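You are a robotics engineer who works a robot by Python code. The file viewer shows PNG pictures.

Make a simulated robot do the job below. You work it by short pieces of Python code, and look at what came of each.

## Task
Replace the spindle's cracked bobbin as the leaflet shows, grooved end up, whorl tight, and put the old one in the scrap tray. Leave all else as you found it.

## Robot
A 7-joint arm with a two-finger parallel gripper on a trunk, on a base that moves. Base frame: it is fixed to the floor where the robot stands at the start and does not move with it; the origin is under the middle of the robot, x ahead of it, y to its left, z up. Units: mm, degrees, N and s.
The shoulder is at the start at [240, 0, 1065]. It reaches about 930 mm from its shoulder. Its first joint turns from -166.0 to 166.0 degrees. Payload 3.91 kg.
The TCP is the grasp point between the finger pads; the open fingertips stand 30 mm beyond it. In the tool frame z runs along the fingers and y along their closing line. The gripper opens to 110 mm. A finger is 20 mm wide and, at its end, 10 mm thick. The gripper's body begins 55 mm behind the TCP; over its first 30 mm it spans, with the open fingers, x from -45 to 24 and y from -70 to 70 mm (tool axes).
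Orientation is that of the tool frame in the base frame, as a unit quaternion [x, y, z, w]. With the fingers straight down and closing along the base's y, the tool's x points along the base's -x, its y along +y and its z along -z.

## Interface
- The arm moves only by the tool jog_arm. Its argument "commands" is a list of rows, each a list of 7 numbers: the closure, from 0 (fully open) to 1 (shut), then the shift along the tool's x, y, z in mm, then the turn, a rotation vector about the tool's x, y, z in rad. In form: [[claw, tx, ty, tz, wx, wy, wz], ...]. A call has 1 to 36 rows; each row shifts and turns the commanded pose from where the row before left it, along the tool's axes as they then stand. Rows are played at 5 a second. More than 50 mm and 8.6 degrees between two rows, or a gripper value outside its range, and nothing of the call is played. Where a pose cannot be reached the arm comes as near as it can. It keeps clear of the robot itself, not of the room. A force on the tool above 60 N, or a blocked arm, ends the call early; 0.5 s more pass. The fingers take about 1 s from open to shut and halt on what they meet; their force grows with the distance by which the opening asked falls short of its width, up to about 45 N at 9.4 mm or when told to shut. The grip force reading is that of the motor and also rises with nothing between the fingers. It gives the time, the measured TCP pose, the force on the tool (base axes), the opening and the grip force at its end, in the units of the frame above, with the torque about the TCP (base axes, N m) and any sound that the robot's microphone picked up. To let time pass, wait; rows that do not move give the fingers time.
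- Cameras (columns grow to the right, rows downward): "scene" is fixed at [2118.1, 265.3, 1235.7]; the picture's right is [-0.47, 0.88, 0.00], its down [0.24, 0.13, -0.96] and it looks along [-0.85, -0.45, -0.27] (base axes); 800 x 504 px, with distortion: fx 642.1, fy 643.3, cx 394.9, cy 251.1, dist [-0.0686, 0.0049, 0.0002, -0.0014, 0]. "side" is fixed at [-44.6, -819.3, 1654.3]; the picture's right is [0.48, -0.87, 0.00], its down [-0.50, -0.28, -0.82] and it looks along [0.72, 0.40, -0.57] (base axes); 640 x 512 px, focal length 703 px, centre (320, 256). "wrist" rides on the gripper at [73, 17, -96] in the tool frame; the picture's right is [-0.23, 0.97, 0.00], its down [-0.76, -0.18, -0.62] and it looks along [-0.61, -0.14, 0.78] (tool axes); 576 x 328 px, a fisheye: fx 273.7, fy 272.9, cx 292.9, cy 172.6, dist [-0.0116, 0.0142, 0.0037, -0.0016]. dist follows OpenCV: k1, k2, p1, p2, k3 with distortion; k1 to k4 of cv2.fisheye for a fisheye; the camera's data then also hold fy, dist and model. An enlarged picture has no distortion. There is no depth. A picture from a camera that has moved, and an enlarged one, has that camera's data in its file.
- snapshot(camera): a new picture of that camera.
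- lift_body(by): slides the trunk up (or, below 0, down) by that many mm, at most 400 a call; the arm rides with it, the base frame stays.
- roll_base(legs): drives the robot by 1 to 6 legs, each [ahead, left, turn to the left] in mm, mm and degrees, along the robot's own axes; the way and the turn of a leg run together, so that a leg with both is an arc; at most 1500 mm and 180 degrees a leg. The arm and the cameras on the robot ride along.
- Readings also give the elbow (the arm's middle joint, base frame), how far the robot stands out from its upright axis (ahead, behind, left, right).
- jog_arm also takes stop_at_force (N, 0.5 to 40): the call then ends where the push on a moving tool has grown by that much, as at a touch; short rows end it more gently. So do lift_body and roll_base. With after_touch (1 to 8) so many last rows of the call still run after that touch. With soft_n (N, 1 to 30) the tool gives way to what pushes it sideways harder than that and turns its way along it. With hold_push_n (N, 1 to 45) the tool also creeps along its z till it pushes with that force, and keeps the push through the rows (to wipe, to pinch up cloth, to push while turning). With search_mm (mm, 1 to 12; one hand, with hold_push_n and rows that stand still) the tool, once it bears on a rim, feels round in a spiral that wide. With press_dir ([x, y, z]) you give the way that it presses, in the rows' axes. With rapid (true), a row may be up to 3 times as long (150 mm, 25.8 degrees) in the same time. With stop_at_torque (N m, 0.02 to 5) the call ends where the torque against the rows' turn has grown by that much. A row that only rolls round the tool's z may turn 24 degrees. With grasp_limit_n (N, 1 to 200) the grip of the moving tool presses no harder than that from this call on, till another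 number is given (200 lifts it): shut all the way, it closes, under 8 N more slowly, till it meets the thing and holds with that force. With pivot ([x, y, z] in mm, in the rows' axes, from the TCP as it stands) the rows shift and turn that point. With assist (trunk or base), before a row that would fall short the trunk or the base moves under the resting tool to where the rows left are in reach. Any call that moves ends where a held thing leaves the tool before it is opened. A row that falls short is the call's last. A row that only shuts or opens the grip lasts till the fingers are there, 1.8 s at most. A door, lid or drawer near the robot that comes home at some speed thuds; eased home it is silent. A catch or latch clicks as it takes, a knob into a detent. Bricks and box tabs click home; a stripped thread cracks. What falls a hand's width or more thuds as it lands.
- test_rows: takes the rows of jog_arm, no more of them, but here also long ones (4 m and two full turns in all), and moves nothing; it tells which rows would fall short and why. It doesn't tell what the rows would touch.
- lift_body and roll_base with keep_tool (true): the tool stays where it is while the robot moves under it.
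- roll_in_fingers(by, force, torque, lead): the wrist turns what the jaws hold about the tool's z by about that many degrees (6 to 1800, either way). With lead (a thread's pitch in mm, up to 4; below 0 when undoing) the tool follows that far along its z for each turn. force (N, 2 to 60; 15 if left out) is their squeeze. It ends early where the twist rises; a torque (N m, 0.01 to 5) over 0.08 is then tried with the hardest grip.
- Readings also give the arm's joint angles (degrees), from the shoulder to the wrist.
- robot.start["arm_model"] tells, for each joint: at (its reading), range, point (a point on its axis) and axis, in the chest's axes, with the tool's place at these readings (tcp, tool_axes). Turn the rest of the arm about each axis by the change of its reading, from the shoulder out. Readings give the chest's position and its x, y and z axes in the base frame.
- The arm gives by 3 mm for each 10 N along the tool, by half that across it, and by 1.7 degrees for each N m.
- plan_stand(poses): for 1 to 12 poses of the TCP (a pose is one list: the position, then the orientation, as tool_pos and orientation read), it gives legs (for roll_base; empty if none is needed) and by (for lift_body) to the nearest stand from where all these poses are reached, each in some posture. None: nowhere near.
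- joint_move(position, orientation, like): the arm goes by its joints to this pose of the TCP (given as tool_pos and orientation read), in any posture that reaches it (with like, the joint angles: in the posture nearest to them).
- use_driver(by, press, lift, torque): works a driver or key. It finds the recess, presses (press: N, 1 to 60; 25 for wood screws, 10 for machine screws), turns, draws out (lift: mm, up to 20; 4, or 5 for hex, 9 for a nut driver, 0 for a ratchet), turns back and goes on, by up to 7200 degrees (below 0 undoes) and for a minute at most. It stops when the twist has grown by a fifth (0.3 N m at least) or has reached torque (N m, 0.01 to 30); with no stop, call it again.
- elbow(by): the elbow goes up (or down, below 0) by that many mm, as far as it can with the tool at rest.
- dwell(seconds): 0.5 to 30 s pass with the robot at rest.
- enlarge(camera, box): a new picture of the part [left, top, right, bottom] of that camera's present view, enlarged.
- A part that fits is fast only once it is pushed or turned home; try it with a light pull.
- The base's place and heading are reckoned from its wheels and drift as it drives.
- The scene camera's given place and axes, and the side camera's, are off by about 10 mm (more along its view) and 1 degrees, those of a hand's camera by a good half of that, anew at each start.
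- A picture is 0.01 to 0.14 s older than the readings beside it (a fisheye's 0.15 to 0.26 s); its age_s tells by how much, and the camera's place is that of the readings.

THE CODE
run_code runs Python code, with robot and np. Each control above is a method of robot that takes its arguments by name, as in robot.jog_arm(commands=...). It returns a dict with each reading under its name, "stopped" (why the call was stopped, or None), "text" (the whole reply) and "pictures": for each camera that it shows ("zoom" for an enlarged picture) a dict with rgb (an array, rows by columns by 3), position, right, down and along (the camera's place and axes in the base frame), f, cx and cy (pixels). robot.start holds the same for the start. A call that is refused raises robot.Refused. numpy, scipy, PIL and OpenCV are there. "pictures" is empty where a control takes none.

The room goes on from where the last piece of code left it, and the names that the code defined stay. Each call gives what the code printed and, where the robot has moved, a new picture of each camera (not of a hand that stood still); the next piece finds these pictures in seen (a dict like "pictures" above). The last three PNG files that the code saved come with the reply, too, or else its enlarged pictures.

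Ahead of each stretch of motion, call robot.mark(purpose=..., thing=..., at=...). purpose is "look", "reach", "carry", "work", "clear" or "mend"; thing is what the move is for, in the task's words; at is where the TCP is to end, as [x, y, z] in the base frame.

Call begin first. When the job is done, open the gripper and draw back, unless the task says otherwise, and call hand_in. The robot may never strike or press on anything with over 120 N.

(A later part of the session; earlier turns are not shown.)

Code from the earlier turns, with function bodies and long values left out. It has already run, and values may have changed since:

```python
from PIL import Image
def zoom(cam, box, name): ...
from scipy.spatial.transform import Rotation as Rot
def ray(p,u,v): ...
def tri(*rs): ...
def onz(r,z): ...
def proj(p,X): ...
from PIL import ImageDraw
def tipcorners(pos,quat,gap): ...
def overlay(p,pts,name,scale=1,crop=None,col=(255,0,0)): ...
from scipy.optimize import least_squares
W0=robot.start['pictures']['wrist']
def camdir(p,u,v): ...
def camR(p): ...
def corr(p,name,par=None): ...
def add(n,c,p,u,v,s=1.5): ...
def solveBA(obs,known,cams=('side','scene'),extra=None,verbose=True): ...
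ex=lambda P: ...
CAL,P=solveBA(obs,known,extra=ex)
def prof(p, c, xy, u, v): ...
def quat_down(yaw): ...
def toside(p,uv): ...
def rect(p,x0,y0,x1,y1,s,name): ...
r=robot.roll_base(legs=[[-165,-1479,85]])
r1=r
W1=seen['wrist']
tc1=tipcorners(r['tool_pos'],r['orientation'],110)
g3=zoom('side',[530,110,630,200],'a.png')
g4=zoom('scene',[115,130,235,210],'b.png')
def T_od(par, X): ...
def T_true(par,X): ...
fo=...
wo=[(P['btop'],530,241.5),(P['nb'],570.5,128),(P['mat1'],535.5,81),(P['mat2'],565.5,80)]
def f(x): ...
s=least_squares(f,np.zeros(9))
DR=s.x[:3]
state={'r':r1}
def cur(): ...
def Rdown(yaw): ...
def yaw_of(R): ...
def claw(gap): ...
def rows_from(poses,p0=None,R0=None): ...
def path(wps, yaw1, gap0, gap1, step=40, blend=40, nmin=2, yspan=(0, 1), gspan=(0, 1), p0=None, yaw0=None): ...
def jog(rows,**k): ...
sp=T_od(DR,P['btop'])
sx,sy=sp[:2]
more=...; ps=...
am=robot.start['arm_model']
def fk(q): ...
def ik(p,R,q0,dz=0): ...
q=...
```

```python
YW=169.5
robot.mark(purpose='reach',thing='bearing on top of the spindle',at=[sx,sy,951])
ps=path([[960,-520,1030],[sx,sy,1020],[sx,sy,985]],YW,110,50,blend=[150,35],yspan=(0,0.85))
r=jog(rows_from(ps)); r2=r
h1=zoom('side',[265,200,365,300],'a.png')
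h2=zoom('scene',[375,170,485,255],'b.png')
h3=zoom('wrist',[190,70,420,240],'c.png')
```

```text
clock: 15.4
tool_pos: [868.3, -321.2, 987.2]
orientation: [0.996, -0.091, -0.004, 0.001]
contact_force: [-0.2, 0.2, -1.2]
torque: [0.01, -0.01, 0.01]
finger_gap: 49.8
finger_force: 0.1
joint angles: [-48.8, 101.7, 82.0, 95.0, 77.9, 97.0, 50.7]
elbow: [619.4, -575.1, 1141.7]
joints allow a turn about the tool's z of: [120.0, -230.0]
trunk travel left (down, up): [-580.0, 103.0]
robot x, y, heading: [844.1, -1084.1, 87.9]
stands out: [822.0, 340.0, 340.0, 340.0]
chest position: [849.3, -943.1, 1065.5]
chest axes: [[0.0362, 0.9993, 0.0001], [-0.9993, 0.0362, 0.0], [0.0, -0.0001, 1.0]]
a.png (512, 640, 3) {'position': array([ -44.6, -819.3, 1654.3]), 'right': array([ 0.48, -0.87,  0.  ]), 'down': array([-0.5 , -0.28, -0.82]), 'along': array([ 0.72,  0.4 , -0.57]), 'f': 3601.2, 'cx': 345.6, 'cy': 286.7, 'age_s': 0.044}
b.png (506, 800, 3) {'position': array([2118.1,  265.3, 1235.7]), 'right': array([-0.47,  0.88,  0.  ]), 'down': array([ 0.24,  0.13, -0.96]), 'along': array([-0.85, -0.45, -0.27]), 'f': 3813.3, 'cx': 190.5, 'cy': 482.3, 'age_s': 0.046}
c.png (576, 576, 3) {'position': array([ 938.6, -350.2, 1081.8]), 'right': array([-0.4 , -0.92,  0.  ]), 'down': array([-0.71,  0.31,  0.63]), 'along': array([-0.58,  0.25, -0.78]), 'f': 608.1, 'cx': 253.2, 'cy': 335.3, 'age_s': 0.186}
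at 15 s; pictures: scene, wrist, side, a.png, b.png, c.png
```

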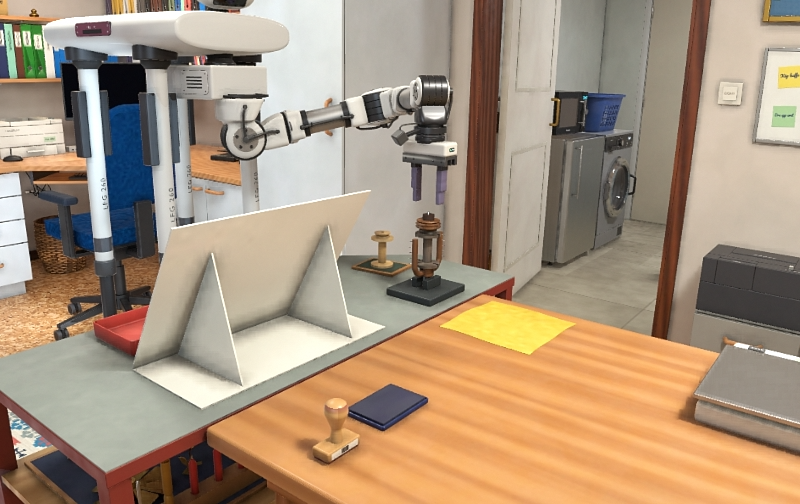

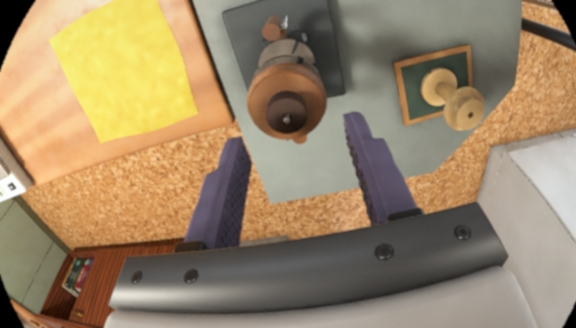

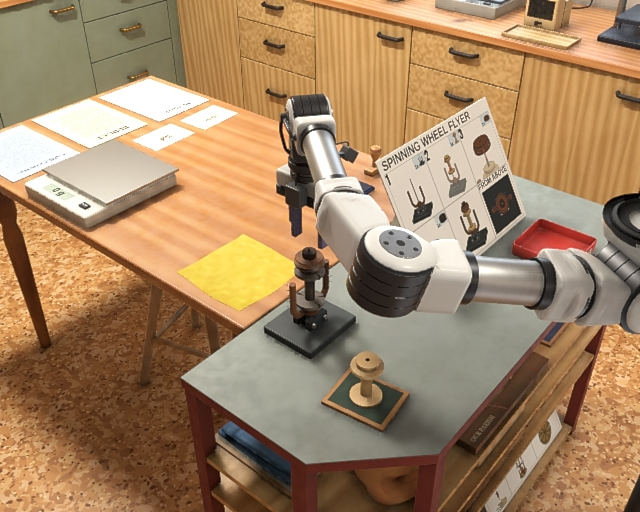

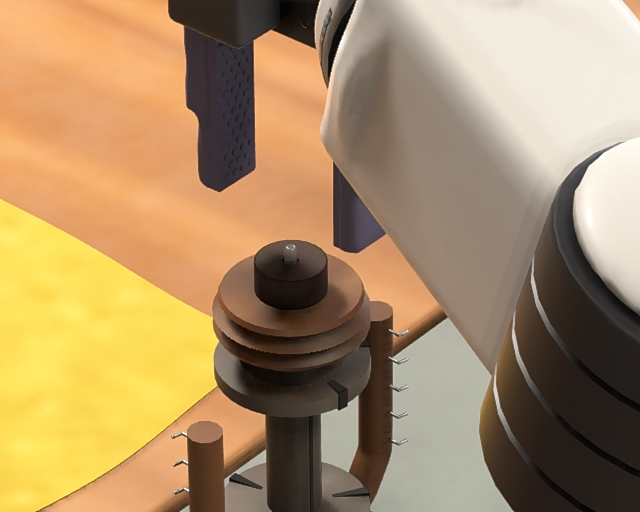

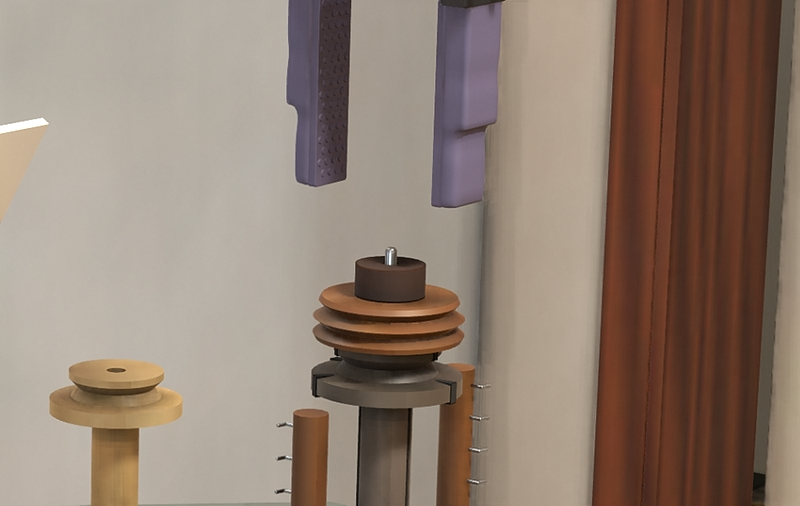

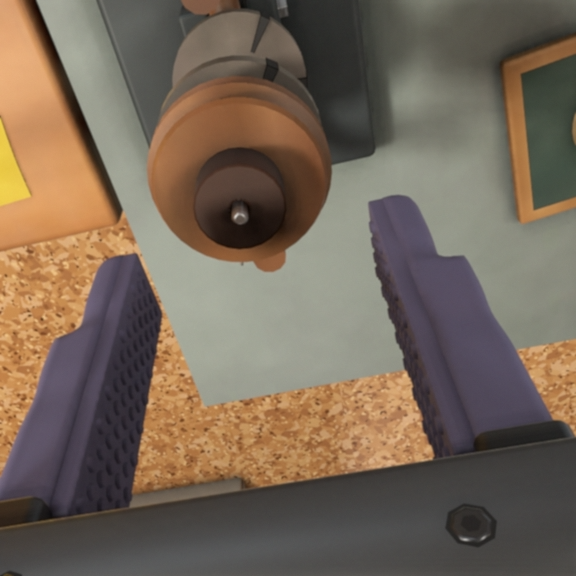

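```python
W2=seen['wrist']
for r_,W in ((robot.start,W0),(r1,W1),(r2,W2),(r2,h3)):
    R=Rot.from_quat(r_['orientation']); print(R.inv().apply(W['position']-np.array(r_['tool_pos'])), (R.inv()*Rot.from_matrix(camR(W))).as_rotvec(degrees=True))
print(r2['tool_pos'],r2['orientation'],W2['position'],list(W2['along']))
def crop(p,box,s,name,grid=10):
    im=Image.fromarray(p['rgb']).crop(box); im=im.resize((im.width*s,im.height*s),Image.BICUBIC); d=ImageDraw.Draw(im)
    for u in range((box[0]//grid+1)*grid,box[2],grid):
        x=(u-box[0]+.5)*s-.5; d.line([x,0,x,6],fill=(0,255,0)); 
        if u%(2*grid)==0: d.text((x-8,8),str(u),fill=(0,255,0))
    for v in range((box[1]//grid+1)*grid,box[3],grid):
        y=(v-box[1]+.5)*s-.5; d.line([0,y,6,y],fill=(0,255,0))
        if v%(2*grid)==0: d.text((8,y-5),str(v),fill=(0,255,0))
    im.save(name)
crop(h1,(180,130,400,320),5,'a.png'); crop(h2,(280,150,500,320),5,'b.png')
```

```text
[ 72.02  16.05 -96.02] [-27.42 -34.67  98.64]
[ 70.28  18.19 -94.93] [-27.35 -34.4   98.77]
[ 73.65  16.04 -95.13] [-27.32 -34.54  98.78]
[ 73.65  16.04 -95.13] [-27.32 -34.54  98.78]
[868.3, -321.2, 987.2] [0.996, -0.091, -0.004, 0.001] [ 938.6 -350.2 1081.8] [np.float64(-0.5766), np.float64(0.2491), np.float64(-0.7782)]
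at 15 s; pictures: a.png, b.png
```

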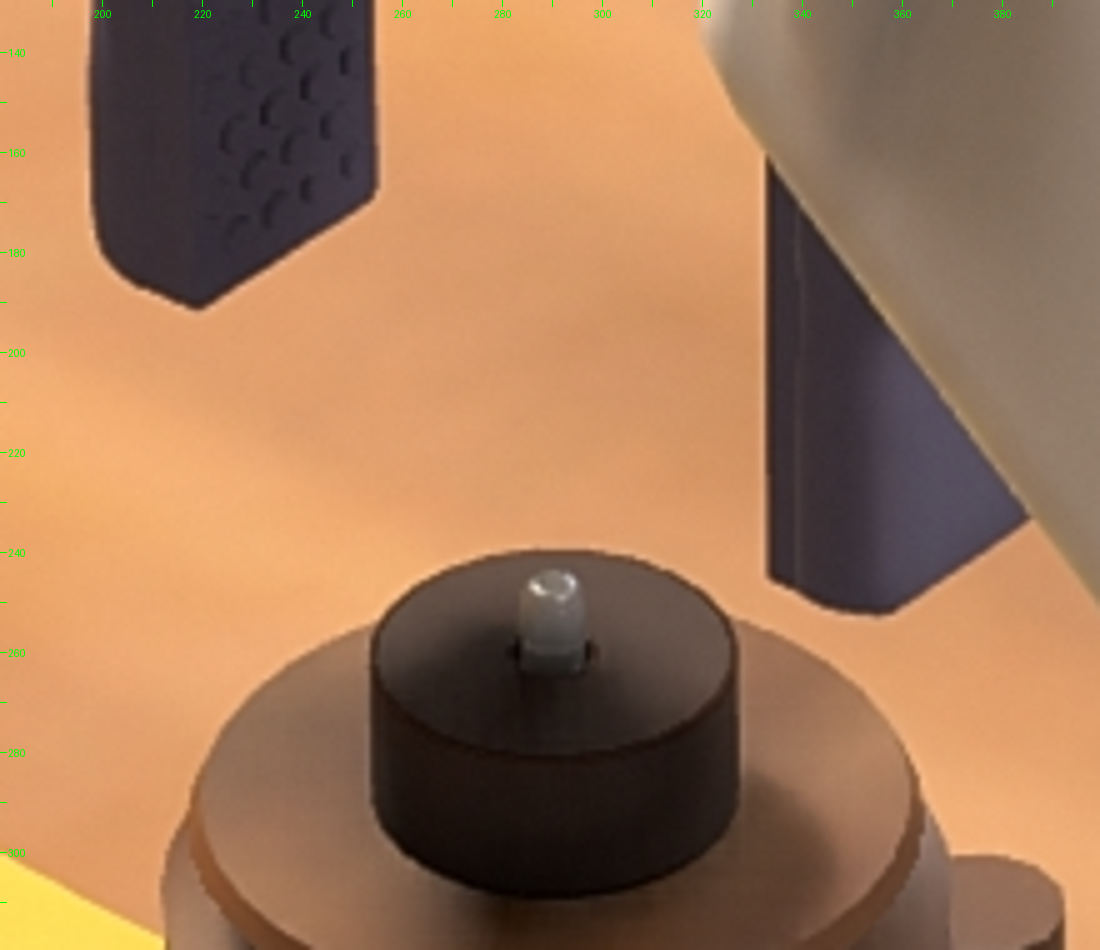

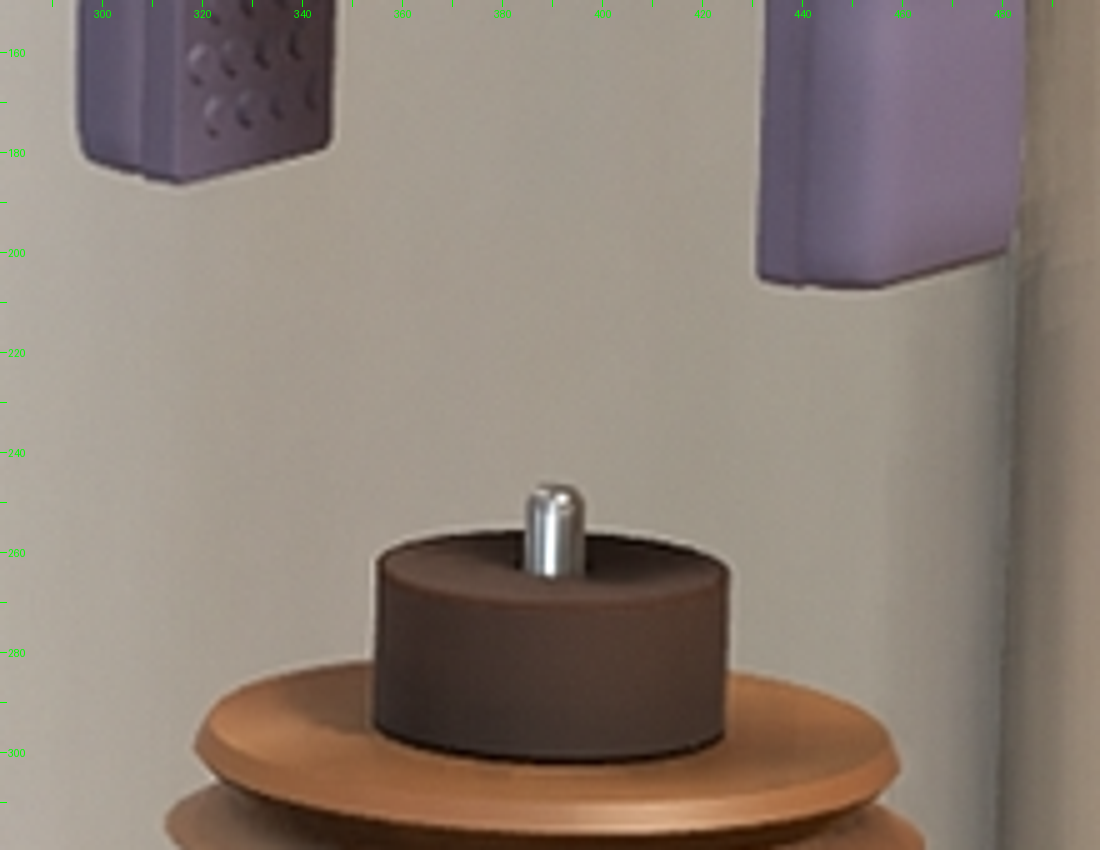

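```python
def fit_tcp(items,R,gap,x0,w=9.5,fitw=False):
    # items: (cam,pic,sy,sx,u,v); true frame
    def f(x):
        ww=x[3] if fitw else w; g=x[4] if fitw else gap
        return np.concatenate([proj(corr(p,c),x[:3]+R.apply([sx_*ww,sy_*g/2,30]))[0]-[u,v] for c,p,sy_,sx_,u,v in items])
    s=least_squares(f,np.r_[x0,w,gap] if fitw else x0); print('fit',s.x,np.round(s.fun,1)); return s.x[:3]
it=[('side',h1,-1,-1,219.3,191.3),('side',h1,-1,1,255,168.5),('side',h1,1,-1,333,245),('scene',h2,1,1,315.3,186),('scene',h2,1,-1,346,178.5),('scene',h2,-1,1,431,205.3)]
t2=fit_tcp(it,Rdown(YW-DR[2]),49.8,np.array([851,-303,985.]),fitw=True)
BT=tri(ray(corr(h1,'side'),290.3,260.3),ray(corr(h2,'scene'),390.2,262.7)); TIP=tri(ray(corr(h1,'side'),290,246.5),ray(corr(h2,'scene'),390.5,247.5))
print(BT,TIP, 'offset',BT[0]-t2)
print(T_od(DR,t2))
```

```text
fit [ 847.87 -306.69  986.74    9.45   51.58] [-0.1 -0.2  0.3 -0.4  0.4  0.6  0.5  0.   0.2  0.4  0.1 -0.5]
(array([ 850.94, -303.43,  931.19]), [0.1, 0.1]) (array([ 851.08, -303.36,  936.9 ]), [0.2, 0.2]) offset [  3.08   3.26 -55.55]
[ 867.28 -326.13  986.74]
at 15 s; pictures: none, as the robot has not moved
```

```python
p0,R0=cur()
OFF=p0-t2   # true -> readings, near the spindle
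print(OFF)
AX=BT[0][:2]+OFF[:2]
g=np.array([*AX,951.3+OFF[2]])
robot.mark(purpose='reach',thing='bearing on top of the spindle',at=list(g))
ps=[(p0+[3.05,3.3,-9],Rdown(YW),claw(46)),(g+[0,0,12],Rdown(YW),claw(42)),(g+[0,0,3],Rdown(YW),claw(38)),(g,Rdown(YW),claw(36))]
r=jog(rows_from(ps)); r3=r
h1=zoom('side',[265,200,365,300],'a.png')
h2=zoom('scene',[375,170,485,255],'b.png')
h3=zoom('wrist',[190,70,420,240],'c.png')
```

```text
[ 20.43 -14.51   0.46]
clock: 16.9
tool_pos: [871.7, -318.4, 950.4]
orientation: [0.996, -0.09, 0.005, 0.001]
contact_force: [-0.1, -0.1, -0.5]
torque: [0.01, -0.01, -0.01]
finger_gap: 41.0
finger_force: 0.0
joint angles: [-48.8, 98.7, 84.7, 96.2, 80.4, 93.9, 50.2]
elbow: [616.8, -574.6, 1123.2]
joints allow a turn about the tool's z of: [120.0, -230.0]
trunk travel left (down, up): [-580.0, 103.0]
robot x, y, heading: [844.1, -1084.1, 87.9]
stands out: [824.0, 340.0, 340.0, 340.0]
chest position: [849.4, -943.0, 1065.5]
chest axes: [[0.0362, 0.9993, -0.0001], [-0.9993, 0.0362, 0.0001], [0.0001, 0.0001, 1.0]]
a.png (512, 640, 3) {'position': array([ -44.6, -819.3, 1654.3]), 'right': array([ 0.48, -0.87,  0.  ]), 'down': array([-0.5 , -0.28, -0.82]), 'along': array([ 0.72,  0.4 , -0.57]), 'f': 3601.2, 'cx': 345.6, 'cy': 286.7, 'age_s': 0.032}
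b.png (506, 800, 3) {'position': array([2118.1,  265.3, 1235.7]), 'right': array([-0.47,  0.88,  0.  ]), 'down': array([ 0.24,  0.13, -0.96]), 'along': array([-0.85, -0.45, -0.27]), 'f': 3813.3, 'cx': 190.5, 'cy': 482.3, 'age_s': 0.034}
c.png (576, 576, 3) {'position': array([ 940. , -348.1, 1048.1]), 'right': array([-0.4 , -0.92, -0.  ]), 'down': array([-0.72,  0.31,  0.62]), 'along': array([-0.56,  0.25, -0.79]), 'f': 608.1, 'cx': 253.2, 'cy': 335.3, 'age_s': 0.174}
at 17 s; pictures: scene, wrist, side, a.png, b.png, c.png
```

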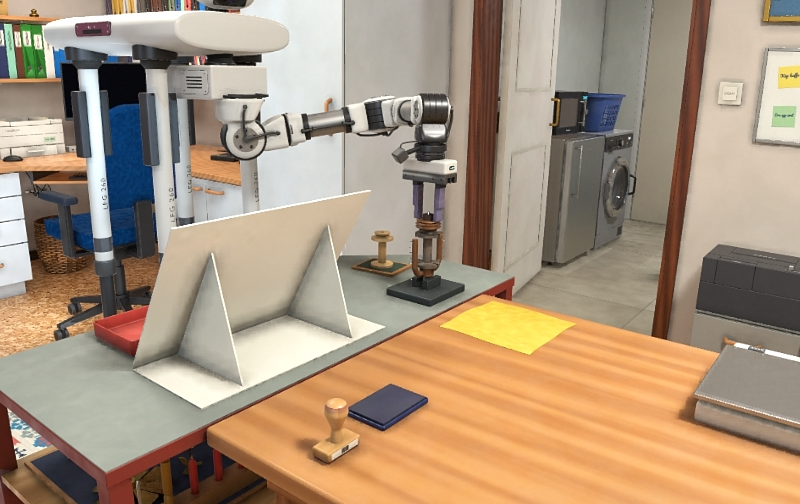

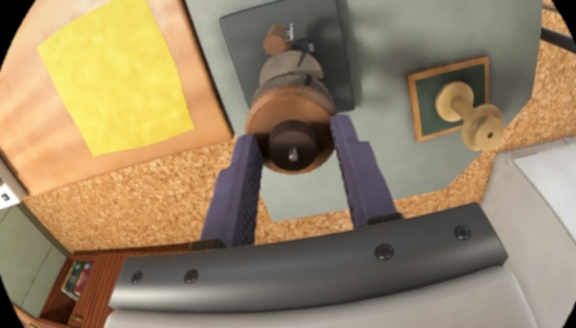

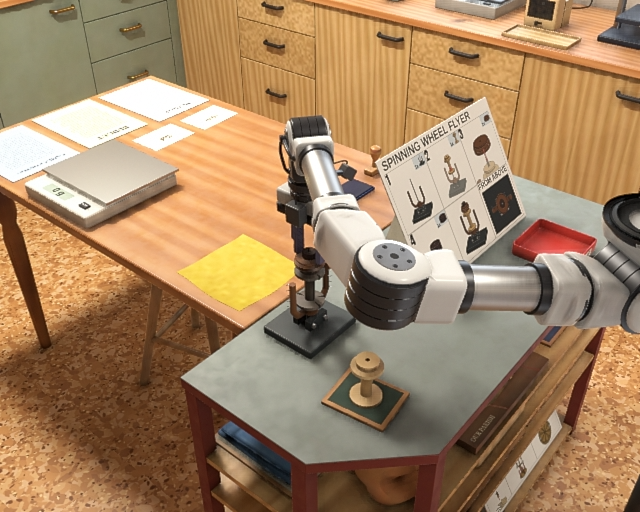

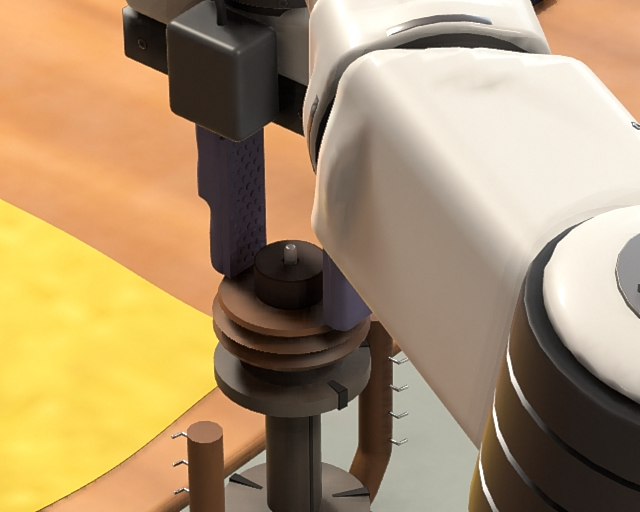

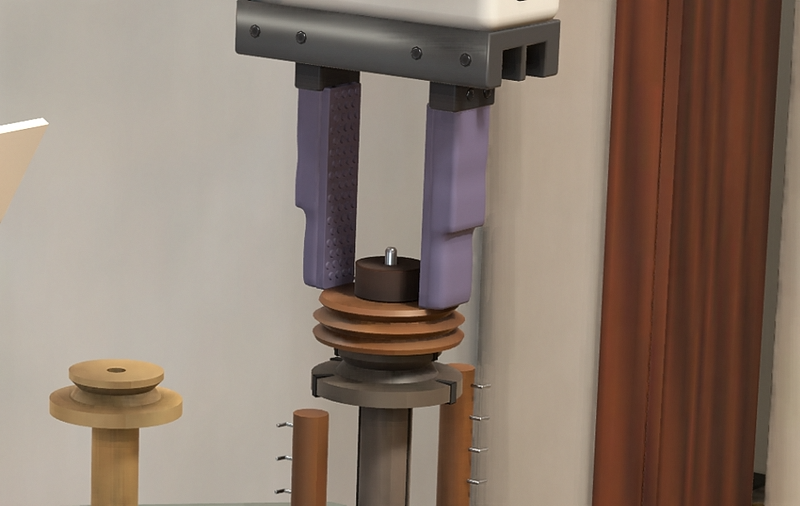

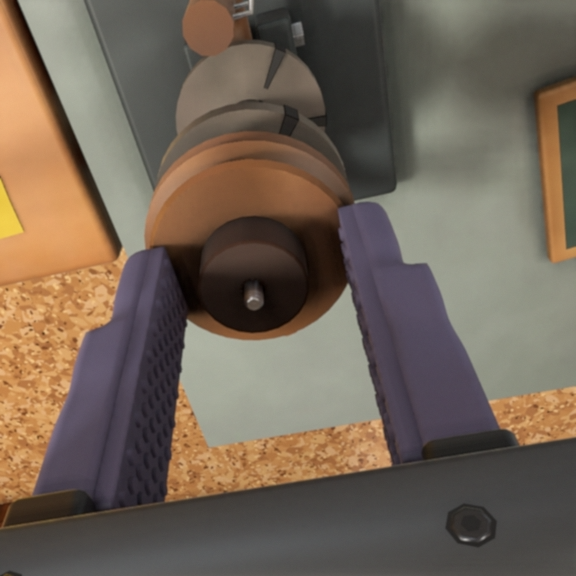

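```python
def compose(p,R,rows):
    p=np.array(p,float)
    for w in rows:
        p=p+R.apply(w[1:4]); R=R*Rot.from_rotvec(w[4:7])
    return p,R
rows2=rows_from(ps,p0,R0)
state['cmd']=compose([sx,sy,985],Rdown(YW),rows2); print(state['cmd'][0],state['cmd'][1].as_quat()*1000)
crop(h1,(190,220,400,350),5,'a.png'); crop(h2,(280,230,500,330),5,'b.png')
print(seen['wrist']['position']-Rot.from_quat(r3['orientation']).apply([72,17,-96]))
```

```text
[ 873.73 -319.51  949.59] [-995.75   92.02   -4.      1.  ]
[ 873.16 -318.75  951.36]
at 17 s; pictures: a.png, b.png
```

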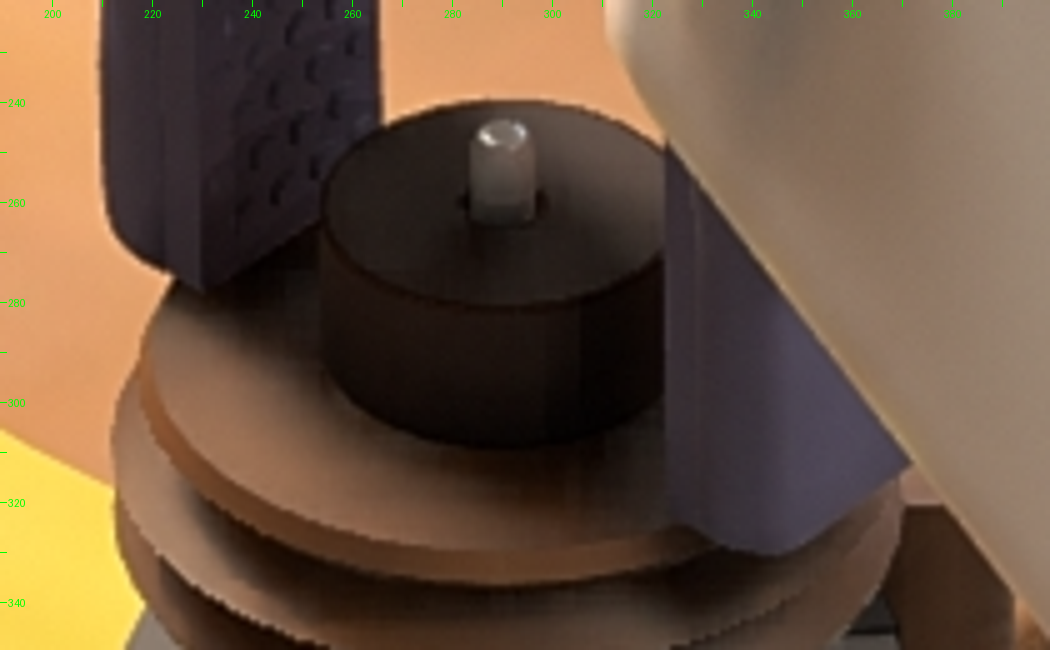

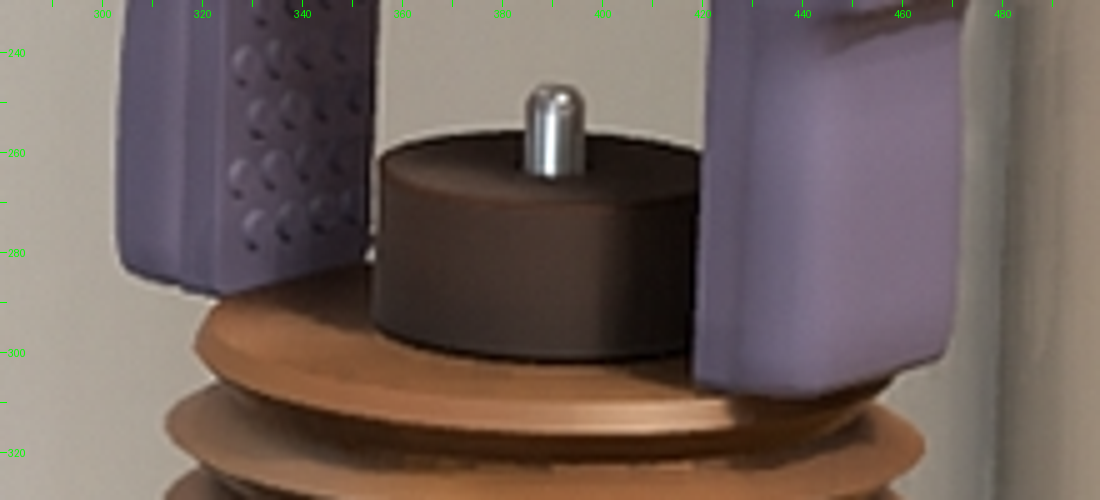

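```python
it=[('side',h1,-1,-1,230,278),('side',h1,1,-1,322.5,323.5),('scene',h2,1,1,323,288.7),('scene',h2,1,-1,353.5,281.7),('scene',h2,-1,1,418.5,306.7)]
Rm=Rot.from_euler('z',-DR[2],degrees=True)*Rot.from_quat(r3['orientation'])
t3=fit_tcp(it,Rm,41,np.array([851,-303,950.]),fitw=True)
print('bearing in tool',Rm.inv().apply(BT[0]-t3), 'cmd-true',state['cmd'][0]-t3,'read-true',np.array(r3['tool_pos'])-t3)
```

```text
fit [ 851.2  -304.51  949.52    9.83   42.85] [ 0.1  0.   0.8  0.1  0.   0.5  0.8 -0.5  0.1 -0.1]
bearing in tool [-0.65 -1.04 18.33] cmd-true [ 22.52 -15.     0.07] read-true [ 20.5  -13.89   0.88]
at 17 s; pictures: none, as the robot has not moved
```

```python
def cur(): return state['cmd'][0].copy(), state['cmd'][1]
def short(r):
    print('t',r['clock'],'pos',r['tool_pos'],'q',r['orientation'],'F',r['contact_force'],'T',r['torque'],'gap',r['finger_gap'],'grip',r['finger_force'],'J',r['joint angles'],'stopped',r['stopped'])
    std={'stopped','text','clock','tool_pos','orientation','contact_force','torque','finger_gap','finger_force','joint angles','elbow','trunk travel left (down, up)','robot x, y, heading','stands out','chest position','chest axes','pictures'}
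    for k in r:
        if k not in std: print('   ',k,':',r[k])
def go(ps,**k):
    rows=rows_from(ps)
    r=robot.jog_arm(commands=rows,**k); state['r']=r; short(r)
    if r['stopped']: state['cmd']=(np.array(r['tool_pos'],float),Rot.from_quat(r['orientation']))
    else: state['cmd']=(np.array(ps[-1][0],float),ps[-1][1])
    return r
RD=Rdown(YW)
G1=np.array([873.3,-318.5,951.2])
robot.mark(purpose='reach',thing='bearing on top of the spindle',at=list(G1))
r=go([(G1,RD,claw(34)),(G1,RD,1.0)],grasp_limit_n=16)
robot.mark(purpose='work',thing='bearing, drawn off the spindle',at=list(G1+[0,0,26]))
r=go([(G1+[0,0,z],RD,1.0) for z in (3,9,17,26)],stop_at_force=12)
h1=zoom('side',[265,200,365,300],'a.png')
h2=zoom('scene',[375,170,485,255],'b.png')
h3=zoom('wrist',[190,70,420,240],'c.png')
```

```text
t 18.8 pos [873.0, -317.0, 951.2] q [0.996, -0.091, 0.001, 0.002] F [1.1, 0.9, 0.5] T [-0.01, -0.03, 0.0] gap 25.2 grip 13.3 J [-48.6, 99.0, 84.8, 96.0, 80.4, 94.2, 50.2] stopped None
    joints allow a turn about the tool's z of : [120.0, -230.0]
t 20.5 pos [873.1, -316.7, 978.0] q [0.996, -0.091, 0.0, 0.002] F [1.1, -0.7, 0.2] T [0.02, 0.01, 0.01] gap 25.2 grip 12.9 J [-48.1, 100.9, 82.9, 94.6, 78.4, 96.2, 50.6] stopped None
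    joints allow a turn about the tool's z of : [120.0, -230.0]
a.png (512, 640, 3) {'position': array([ -44.6, -819.3, 1654.3]), 'right': array([ 0.48, -0.87,  0.  ]), 'down': array([-0.5 , -0.28, -0.82]), 'along': array([ 0.72,  0.4 , -0.57]), 'f': 3601.2, 'cx': 345.6, 'cy': 286.7, 'age_s': 0.046}
b.png (506, 800, 3) {'position': array([2118.1,  265.3, 1235.7]), 'right': array([-0.47,  0.88,  0.  ]), 'down': array([ 0.24,  0.13, -0.96]), 'along': array([-0.85, -0.45, -0.27]), 'f': 3813.3, 'cx': 190.5, 'cy': 482.3, 'age_s': 0.048}
c.png (576, 576, 3) {'position': array([ 942.7, -347.6, 1073.2]), 'right': array([-0.4 , -0.92,  0.  ]), 'down': array([-0.72,  0.31,  0.62]), 'along': array([-0.57,  0.25, -0.78]), 'f': 608.1, 'cx': 253.2, 'cy': 335.3, 'age_s': 0.188}
at 20 s; pictures: scene, wrist, side, a.png, b.png, c.png
```

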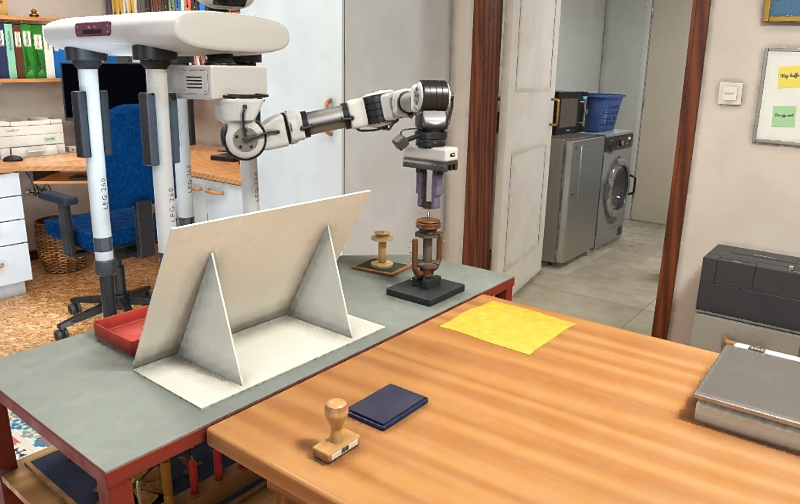

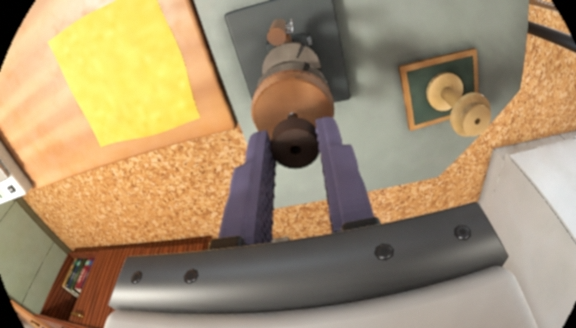

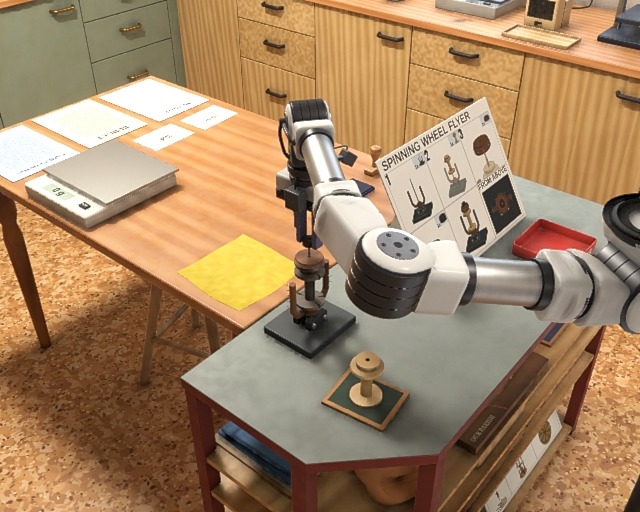

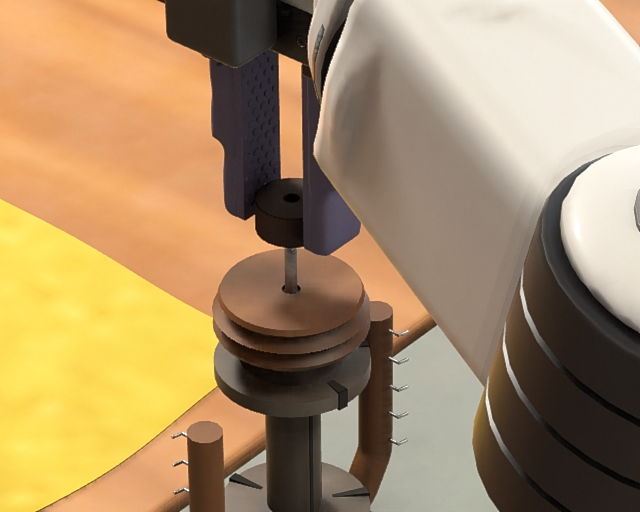

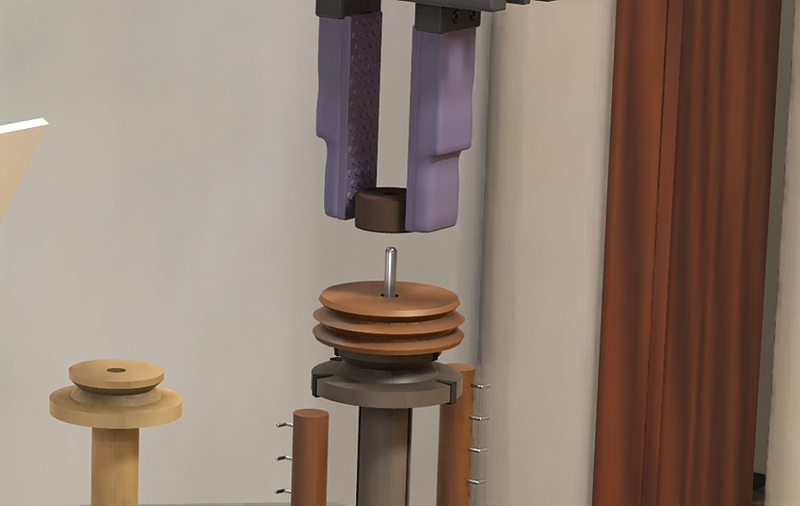

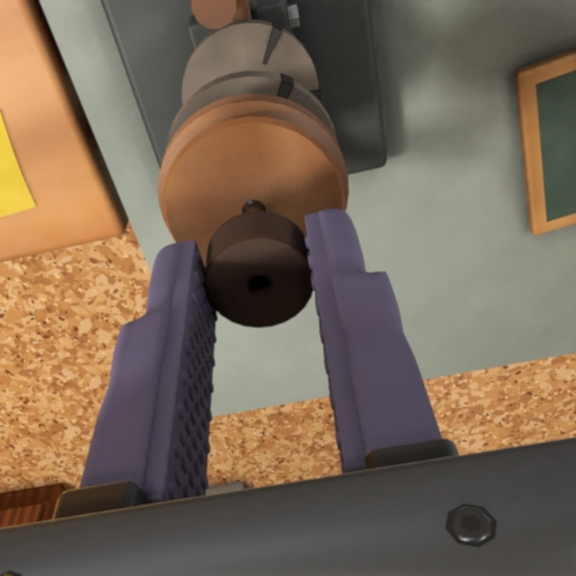

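```python
refB=(h1,h2,h3,state['cmd'])
PB=np.array([958.,-490,782])
robot.mark(purpose='carry',thing='bearing, to the table for the while',at=list(PB))
r=go(path([[900,-400,985],[PB[0],PB[1],900],[PB[0],PB[1],790]],YW,0,0,blend=[60,70]))
r=go([(np.array([PB[0],PB[1],z]),RD,1.0) for z in (787,785,783.5,782,780.5,779,777.5)],stop_at_force=3)
h3=zoom('wrist',[190,70,420,240],'c.png')
```

```text
t 23.1 pos [958.7, -489.0, 792.0] q [0.996, -0.091, 0.0, 0.002] F [-0.1, 0.2, -0.3] T [0.02, 0.01, 0.01] gap 13.2 grip 0.0 J [-49.1, 89.7, 102.7, 128.2, 98.1, 80.3, 18.6] stopped stopped in row 9: the held thing left the tool; the commanded pose is now the measured one
    joints allow a turn about the tool's z of : [150.0, -200.0]
    stopped in row 9 : the held thing left the tool; the commanded pose is now the measured one
t 24.2 pos [958.7, -489.0, 791.9] q [0.996, -0.091, 0.0, 0.001] F [0.3, -0.5, 0.1] T [-0.02, 0.03, 0.0] gap 0.0 grip 21.3 J [-49.1, 89.8, 102.7, 128.2, 98.2, 80.2, 18.5] stopped stopped in row 2: the force on the tool changed by as much as was asked; the commanded pose now lies on the row's line, as far along as the tool got
    joints allow a turn about the tool's z of : [150.0, -200.0]
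    stopped in row 2 : the force on the tool changed by as much as was asked; the commanded pose now lies on the row's line, as far along as the tool got
c.png (576, 576, 3) {'position': array([1026. , -518.2,  888. ]), 'right': array([-0.4 , -0.92, -0.  ]), 'down': array([-0.72,  0.31,  0.62]), 'along': array([-0.57,  0.25, -0.78]), 'f': 608.1, 'cx': 253.2, 'cy': 335.3, 'age_s': 0.189}
at 24 s; pictures: scene, wrist, side, c.png
```

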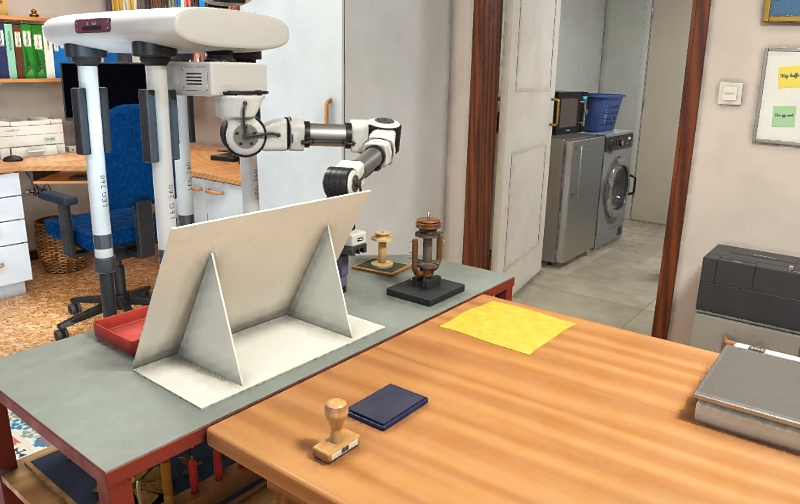

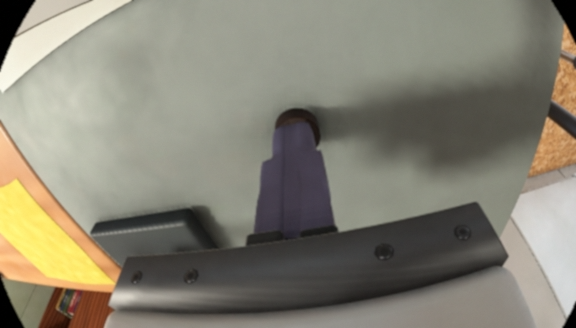

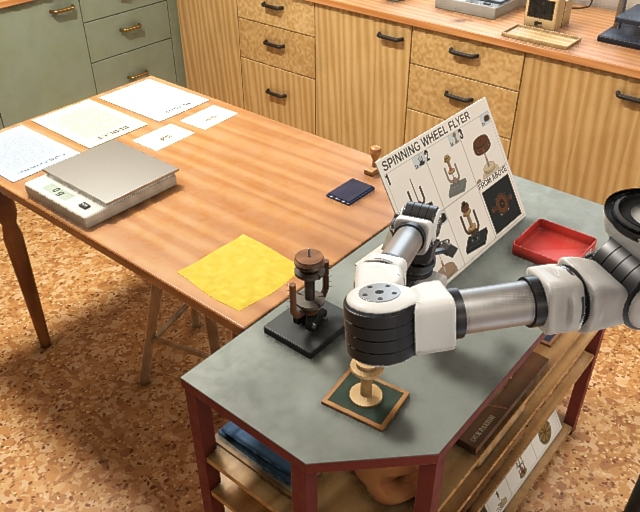

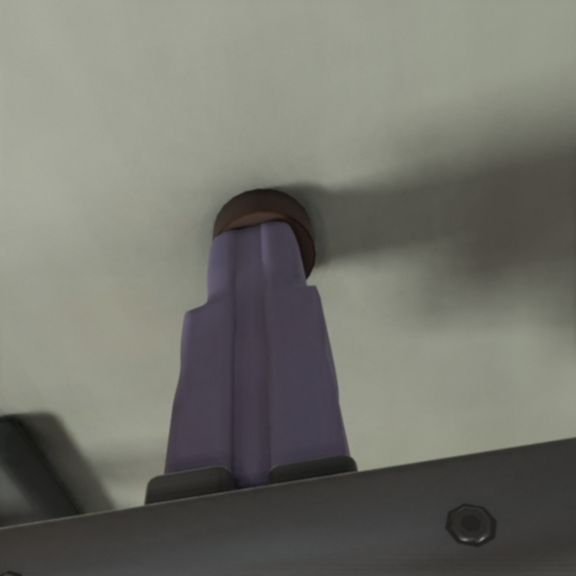

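```python
crop(refB[0],(200,150,400,310),5,'a.png'); crop(refB[1],(300,160,480,370),5,'b.png')
k=zoom('scene',[320,250,380,310],'c.png')
```

```text
c.png (506, 800, 3) {'position': array([2118.1,  265.3, 1235.7]), 'right': array([-0.47,  0.88,  0.  ]), 'down': array([ 0.24,  0.13, -0.96]), 'along': array([-0.85, -0.45, -0.27]), 'f': 5414.3, 'cx': 778.5, 'cy': 9.3, 'age_s': 0.049}
at 24 s; pictures: a.png, b.png, c.png
```

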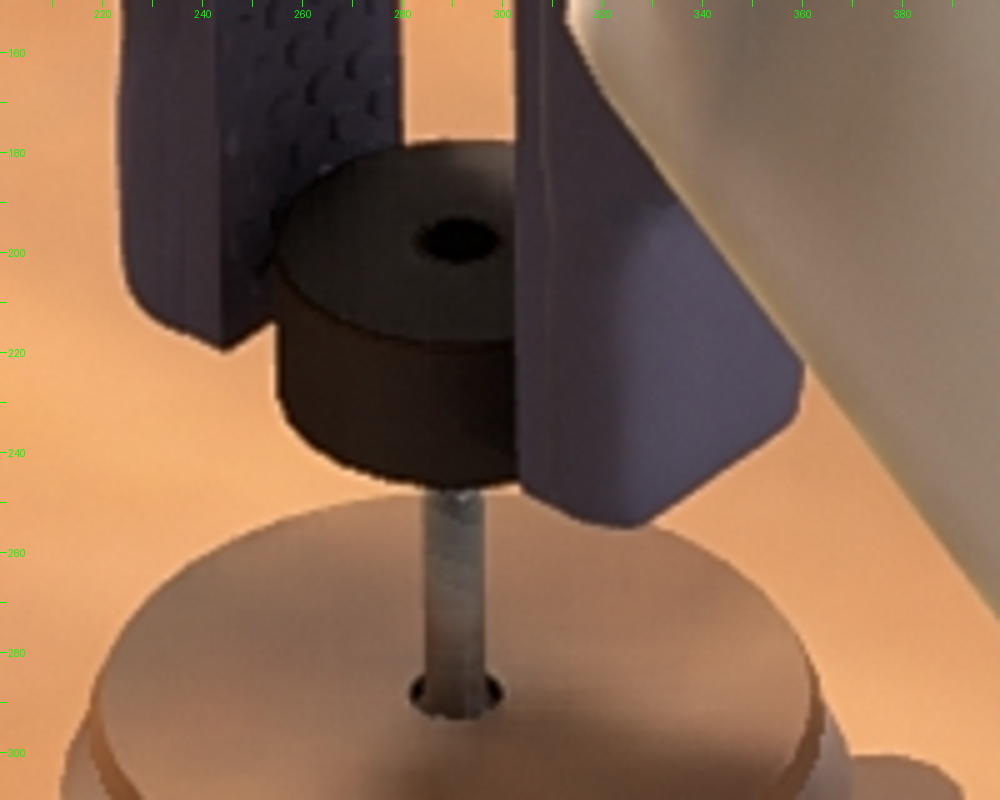

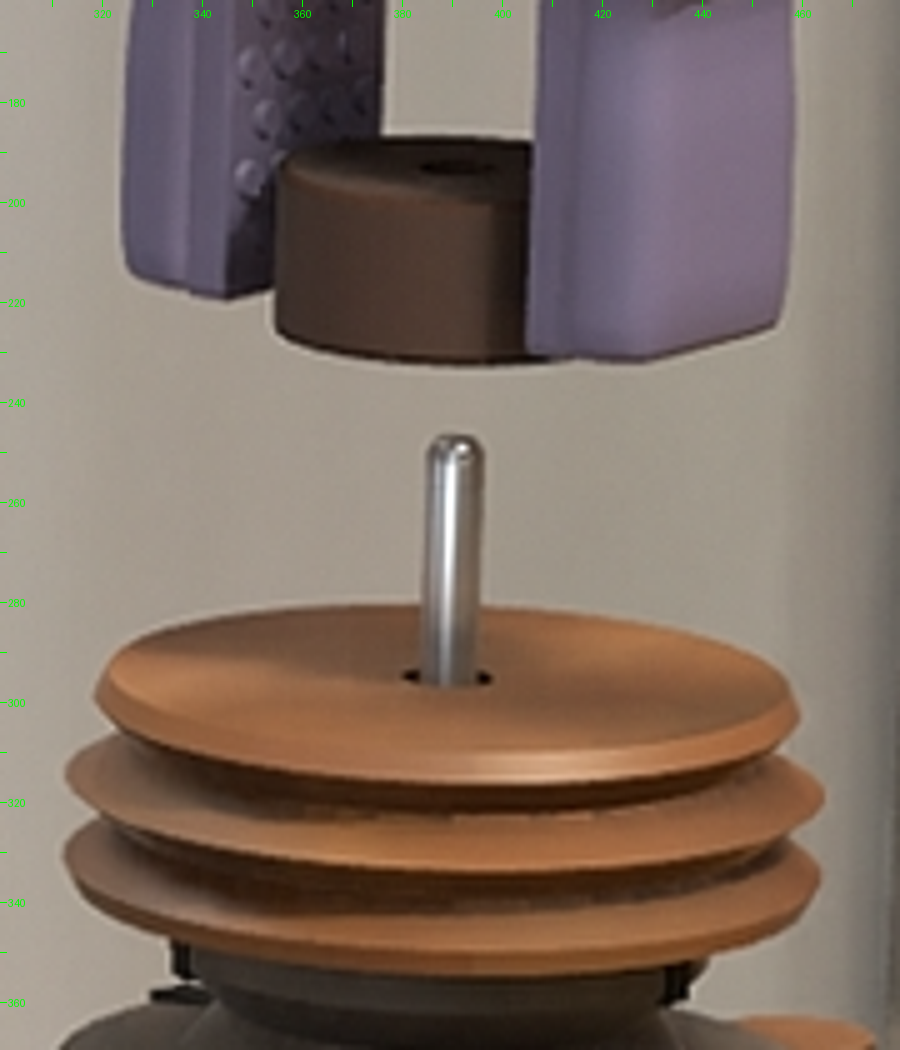

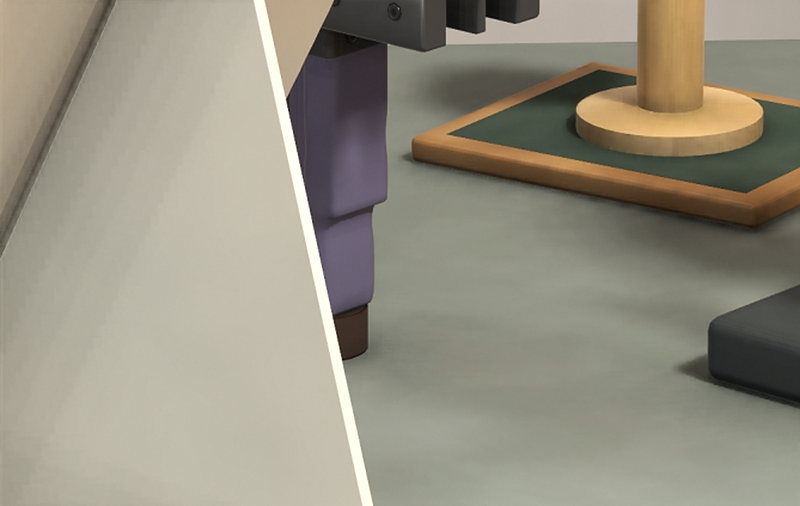

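```python
def go(ps,**k):
    rows=rows_from(ps)
    r=robot.jog_arm(commands=rows,**k); state['r']=r; short(r)
    if r['stopped']: state['cmd']=(np.array(r['tool_pos'],float),Rot.from_quat(r['orientation']))
    else: state['cmd']=(np.array(ps[-1][0],float),ps[-1][1])
    return r
def zoom(cam, box, name):
    p = robot.enlarge(camera=cam, box=box)['pictures']['zoom']
    Image.fromarray(p['rgb']).save(name); return p
G2=np.array([873.0,-318.8,932.5])
robot.mark(purpose='reach',thing='whorl',at=list(G2))
p0,_=cur()
ps=path([[p0[0],p0[1],900],[900,-410,990],[G2[0],G2[1],995],[G2[0],G2[1],945]],YW,0,74,blend=[60,50,20],gspan=(0.08,0.7),step=35)
ps+=[(G2+[0,0,6],RD,claw(72)),(G2+[0,0,2],RD,claw(70)),(G2,RD,claw(68)),(G2,RD,claw(68))]
r=go(ps,grasp_limit_n=200)
h1=zoom('side',[265,200,365,300],'a.png')
h2=zoom('scene',[375,170,485,255],'b.png')
h3=zoom('wrist',[190,70,420,240],'c.png')
```

```text
t 27.8 pos [871.6, -320.6, 932.6] q [0.996, -0.091, -0.001, -0.002] F [0.1, -1.3, 0.3] T [-0.01, -0.03, 0.01] gap 72.5 grip 0.0 J [-49.2, 97.1, 86.1, 97.6, 82.6, 92.7, 49.6] stopped None
    joints allow a turn about the tool's z of : [120.0, -230.0]
at 28 s; pictures: scene, wrist, side, a.png, b.png, c.png
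```

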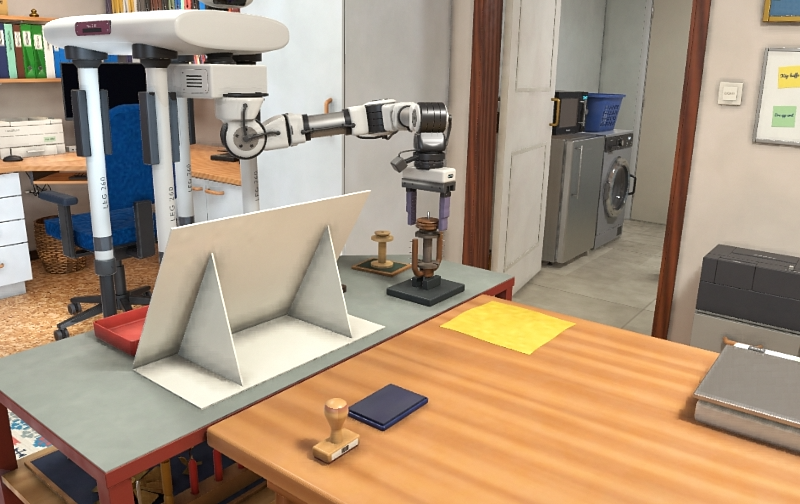

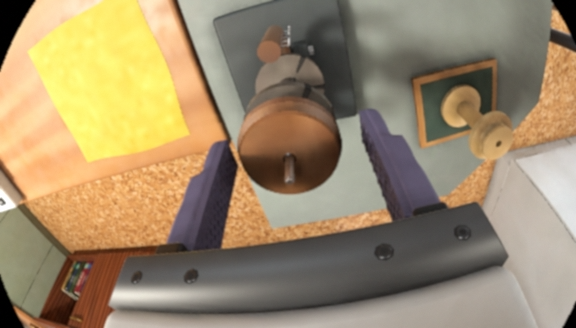

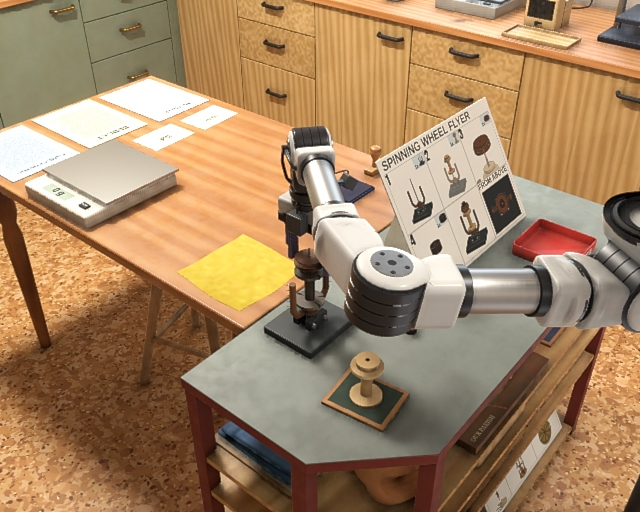

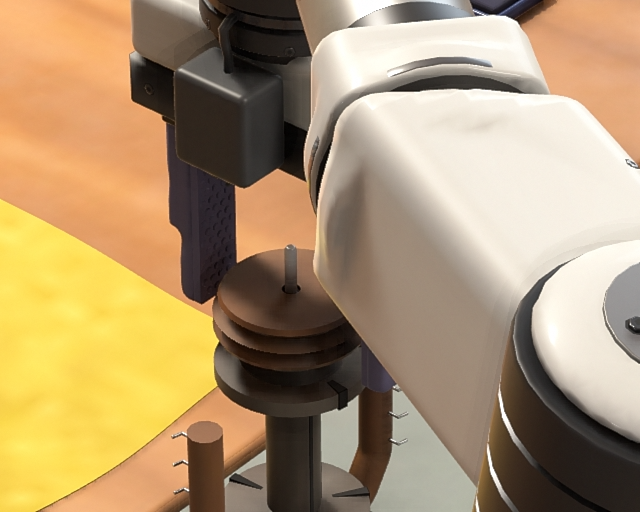

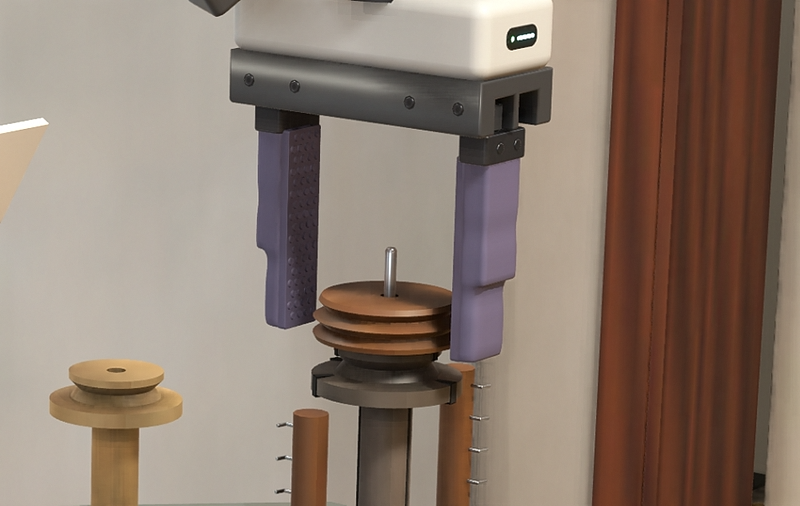

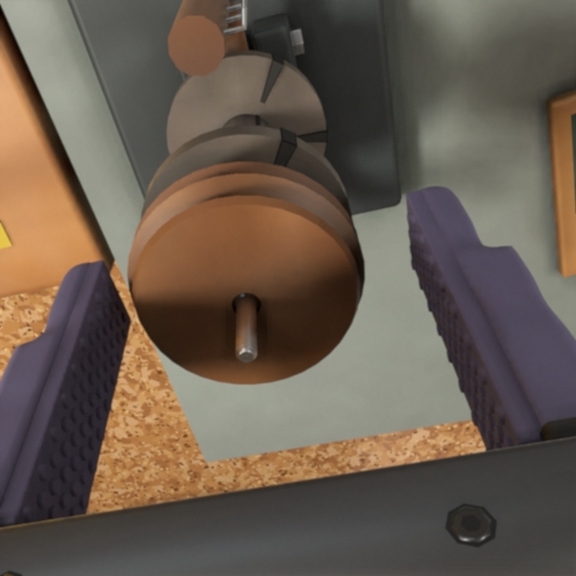

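```python
r4=r
crop(h1,(170,230,410,410),5,'a.png'); crop(h2,(255,270,515,380),5,'b.png'); crop(h3,(60,160,460,400),3,'c.png',20)
```

```text
at 28 s; pictures: a.png, b.png, c.png
```

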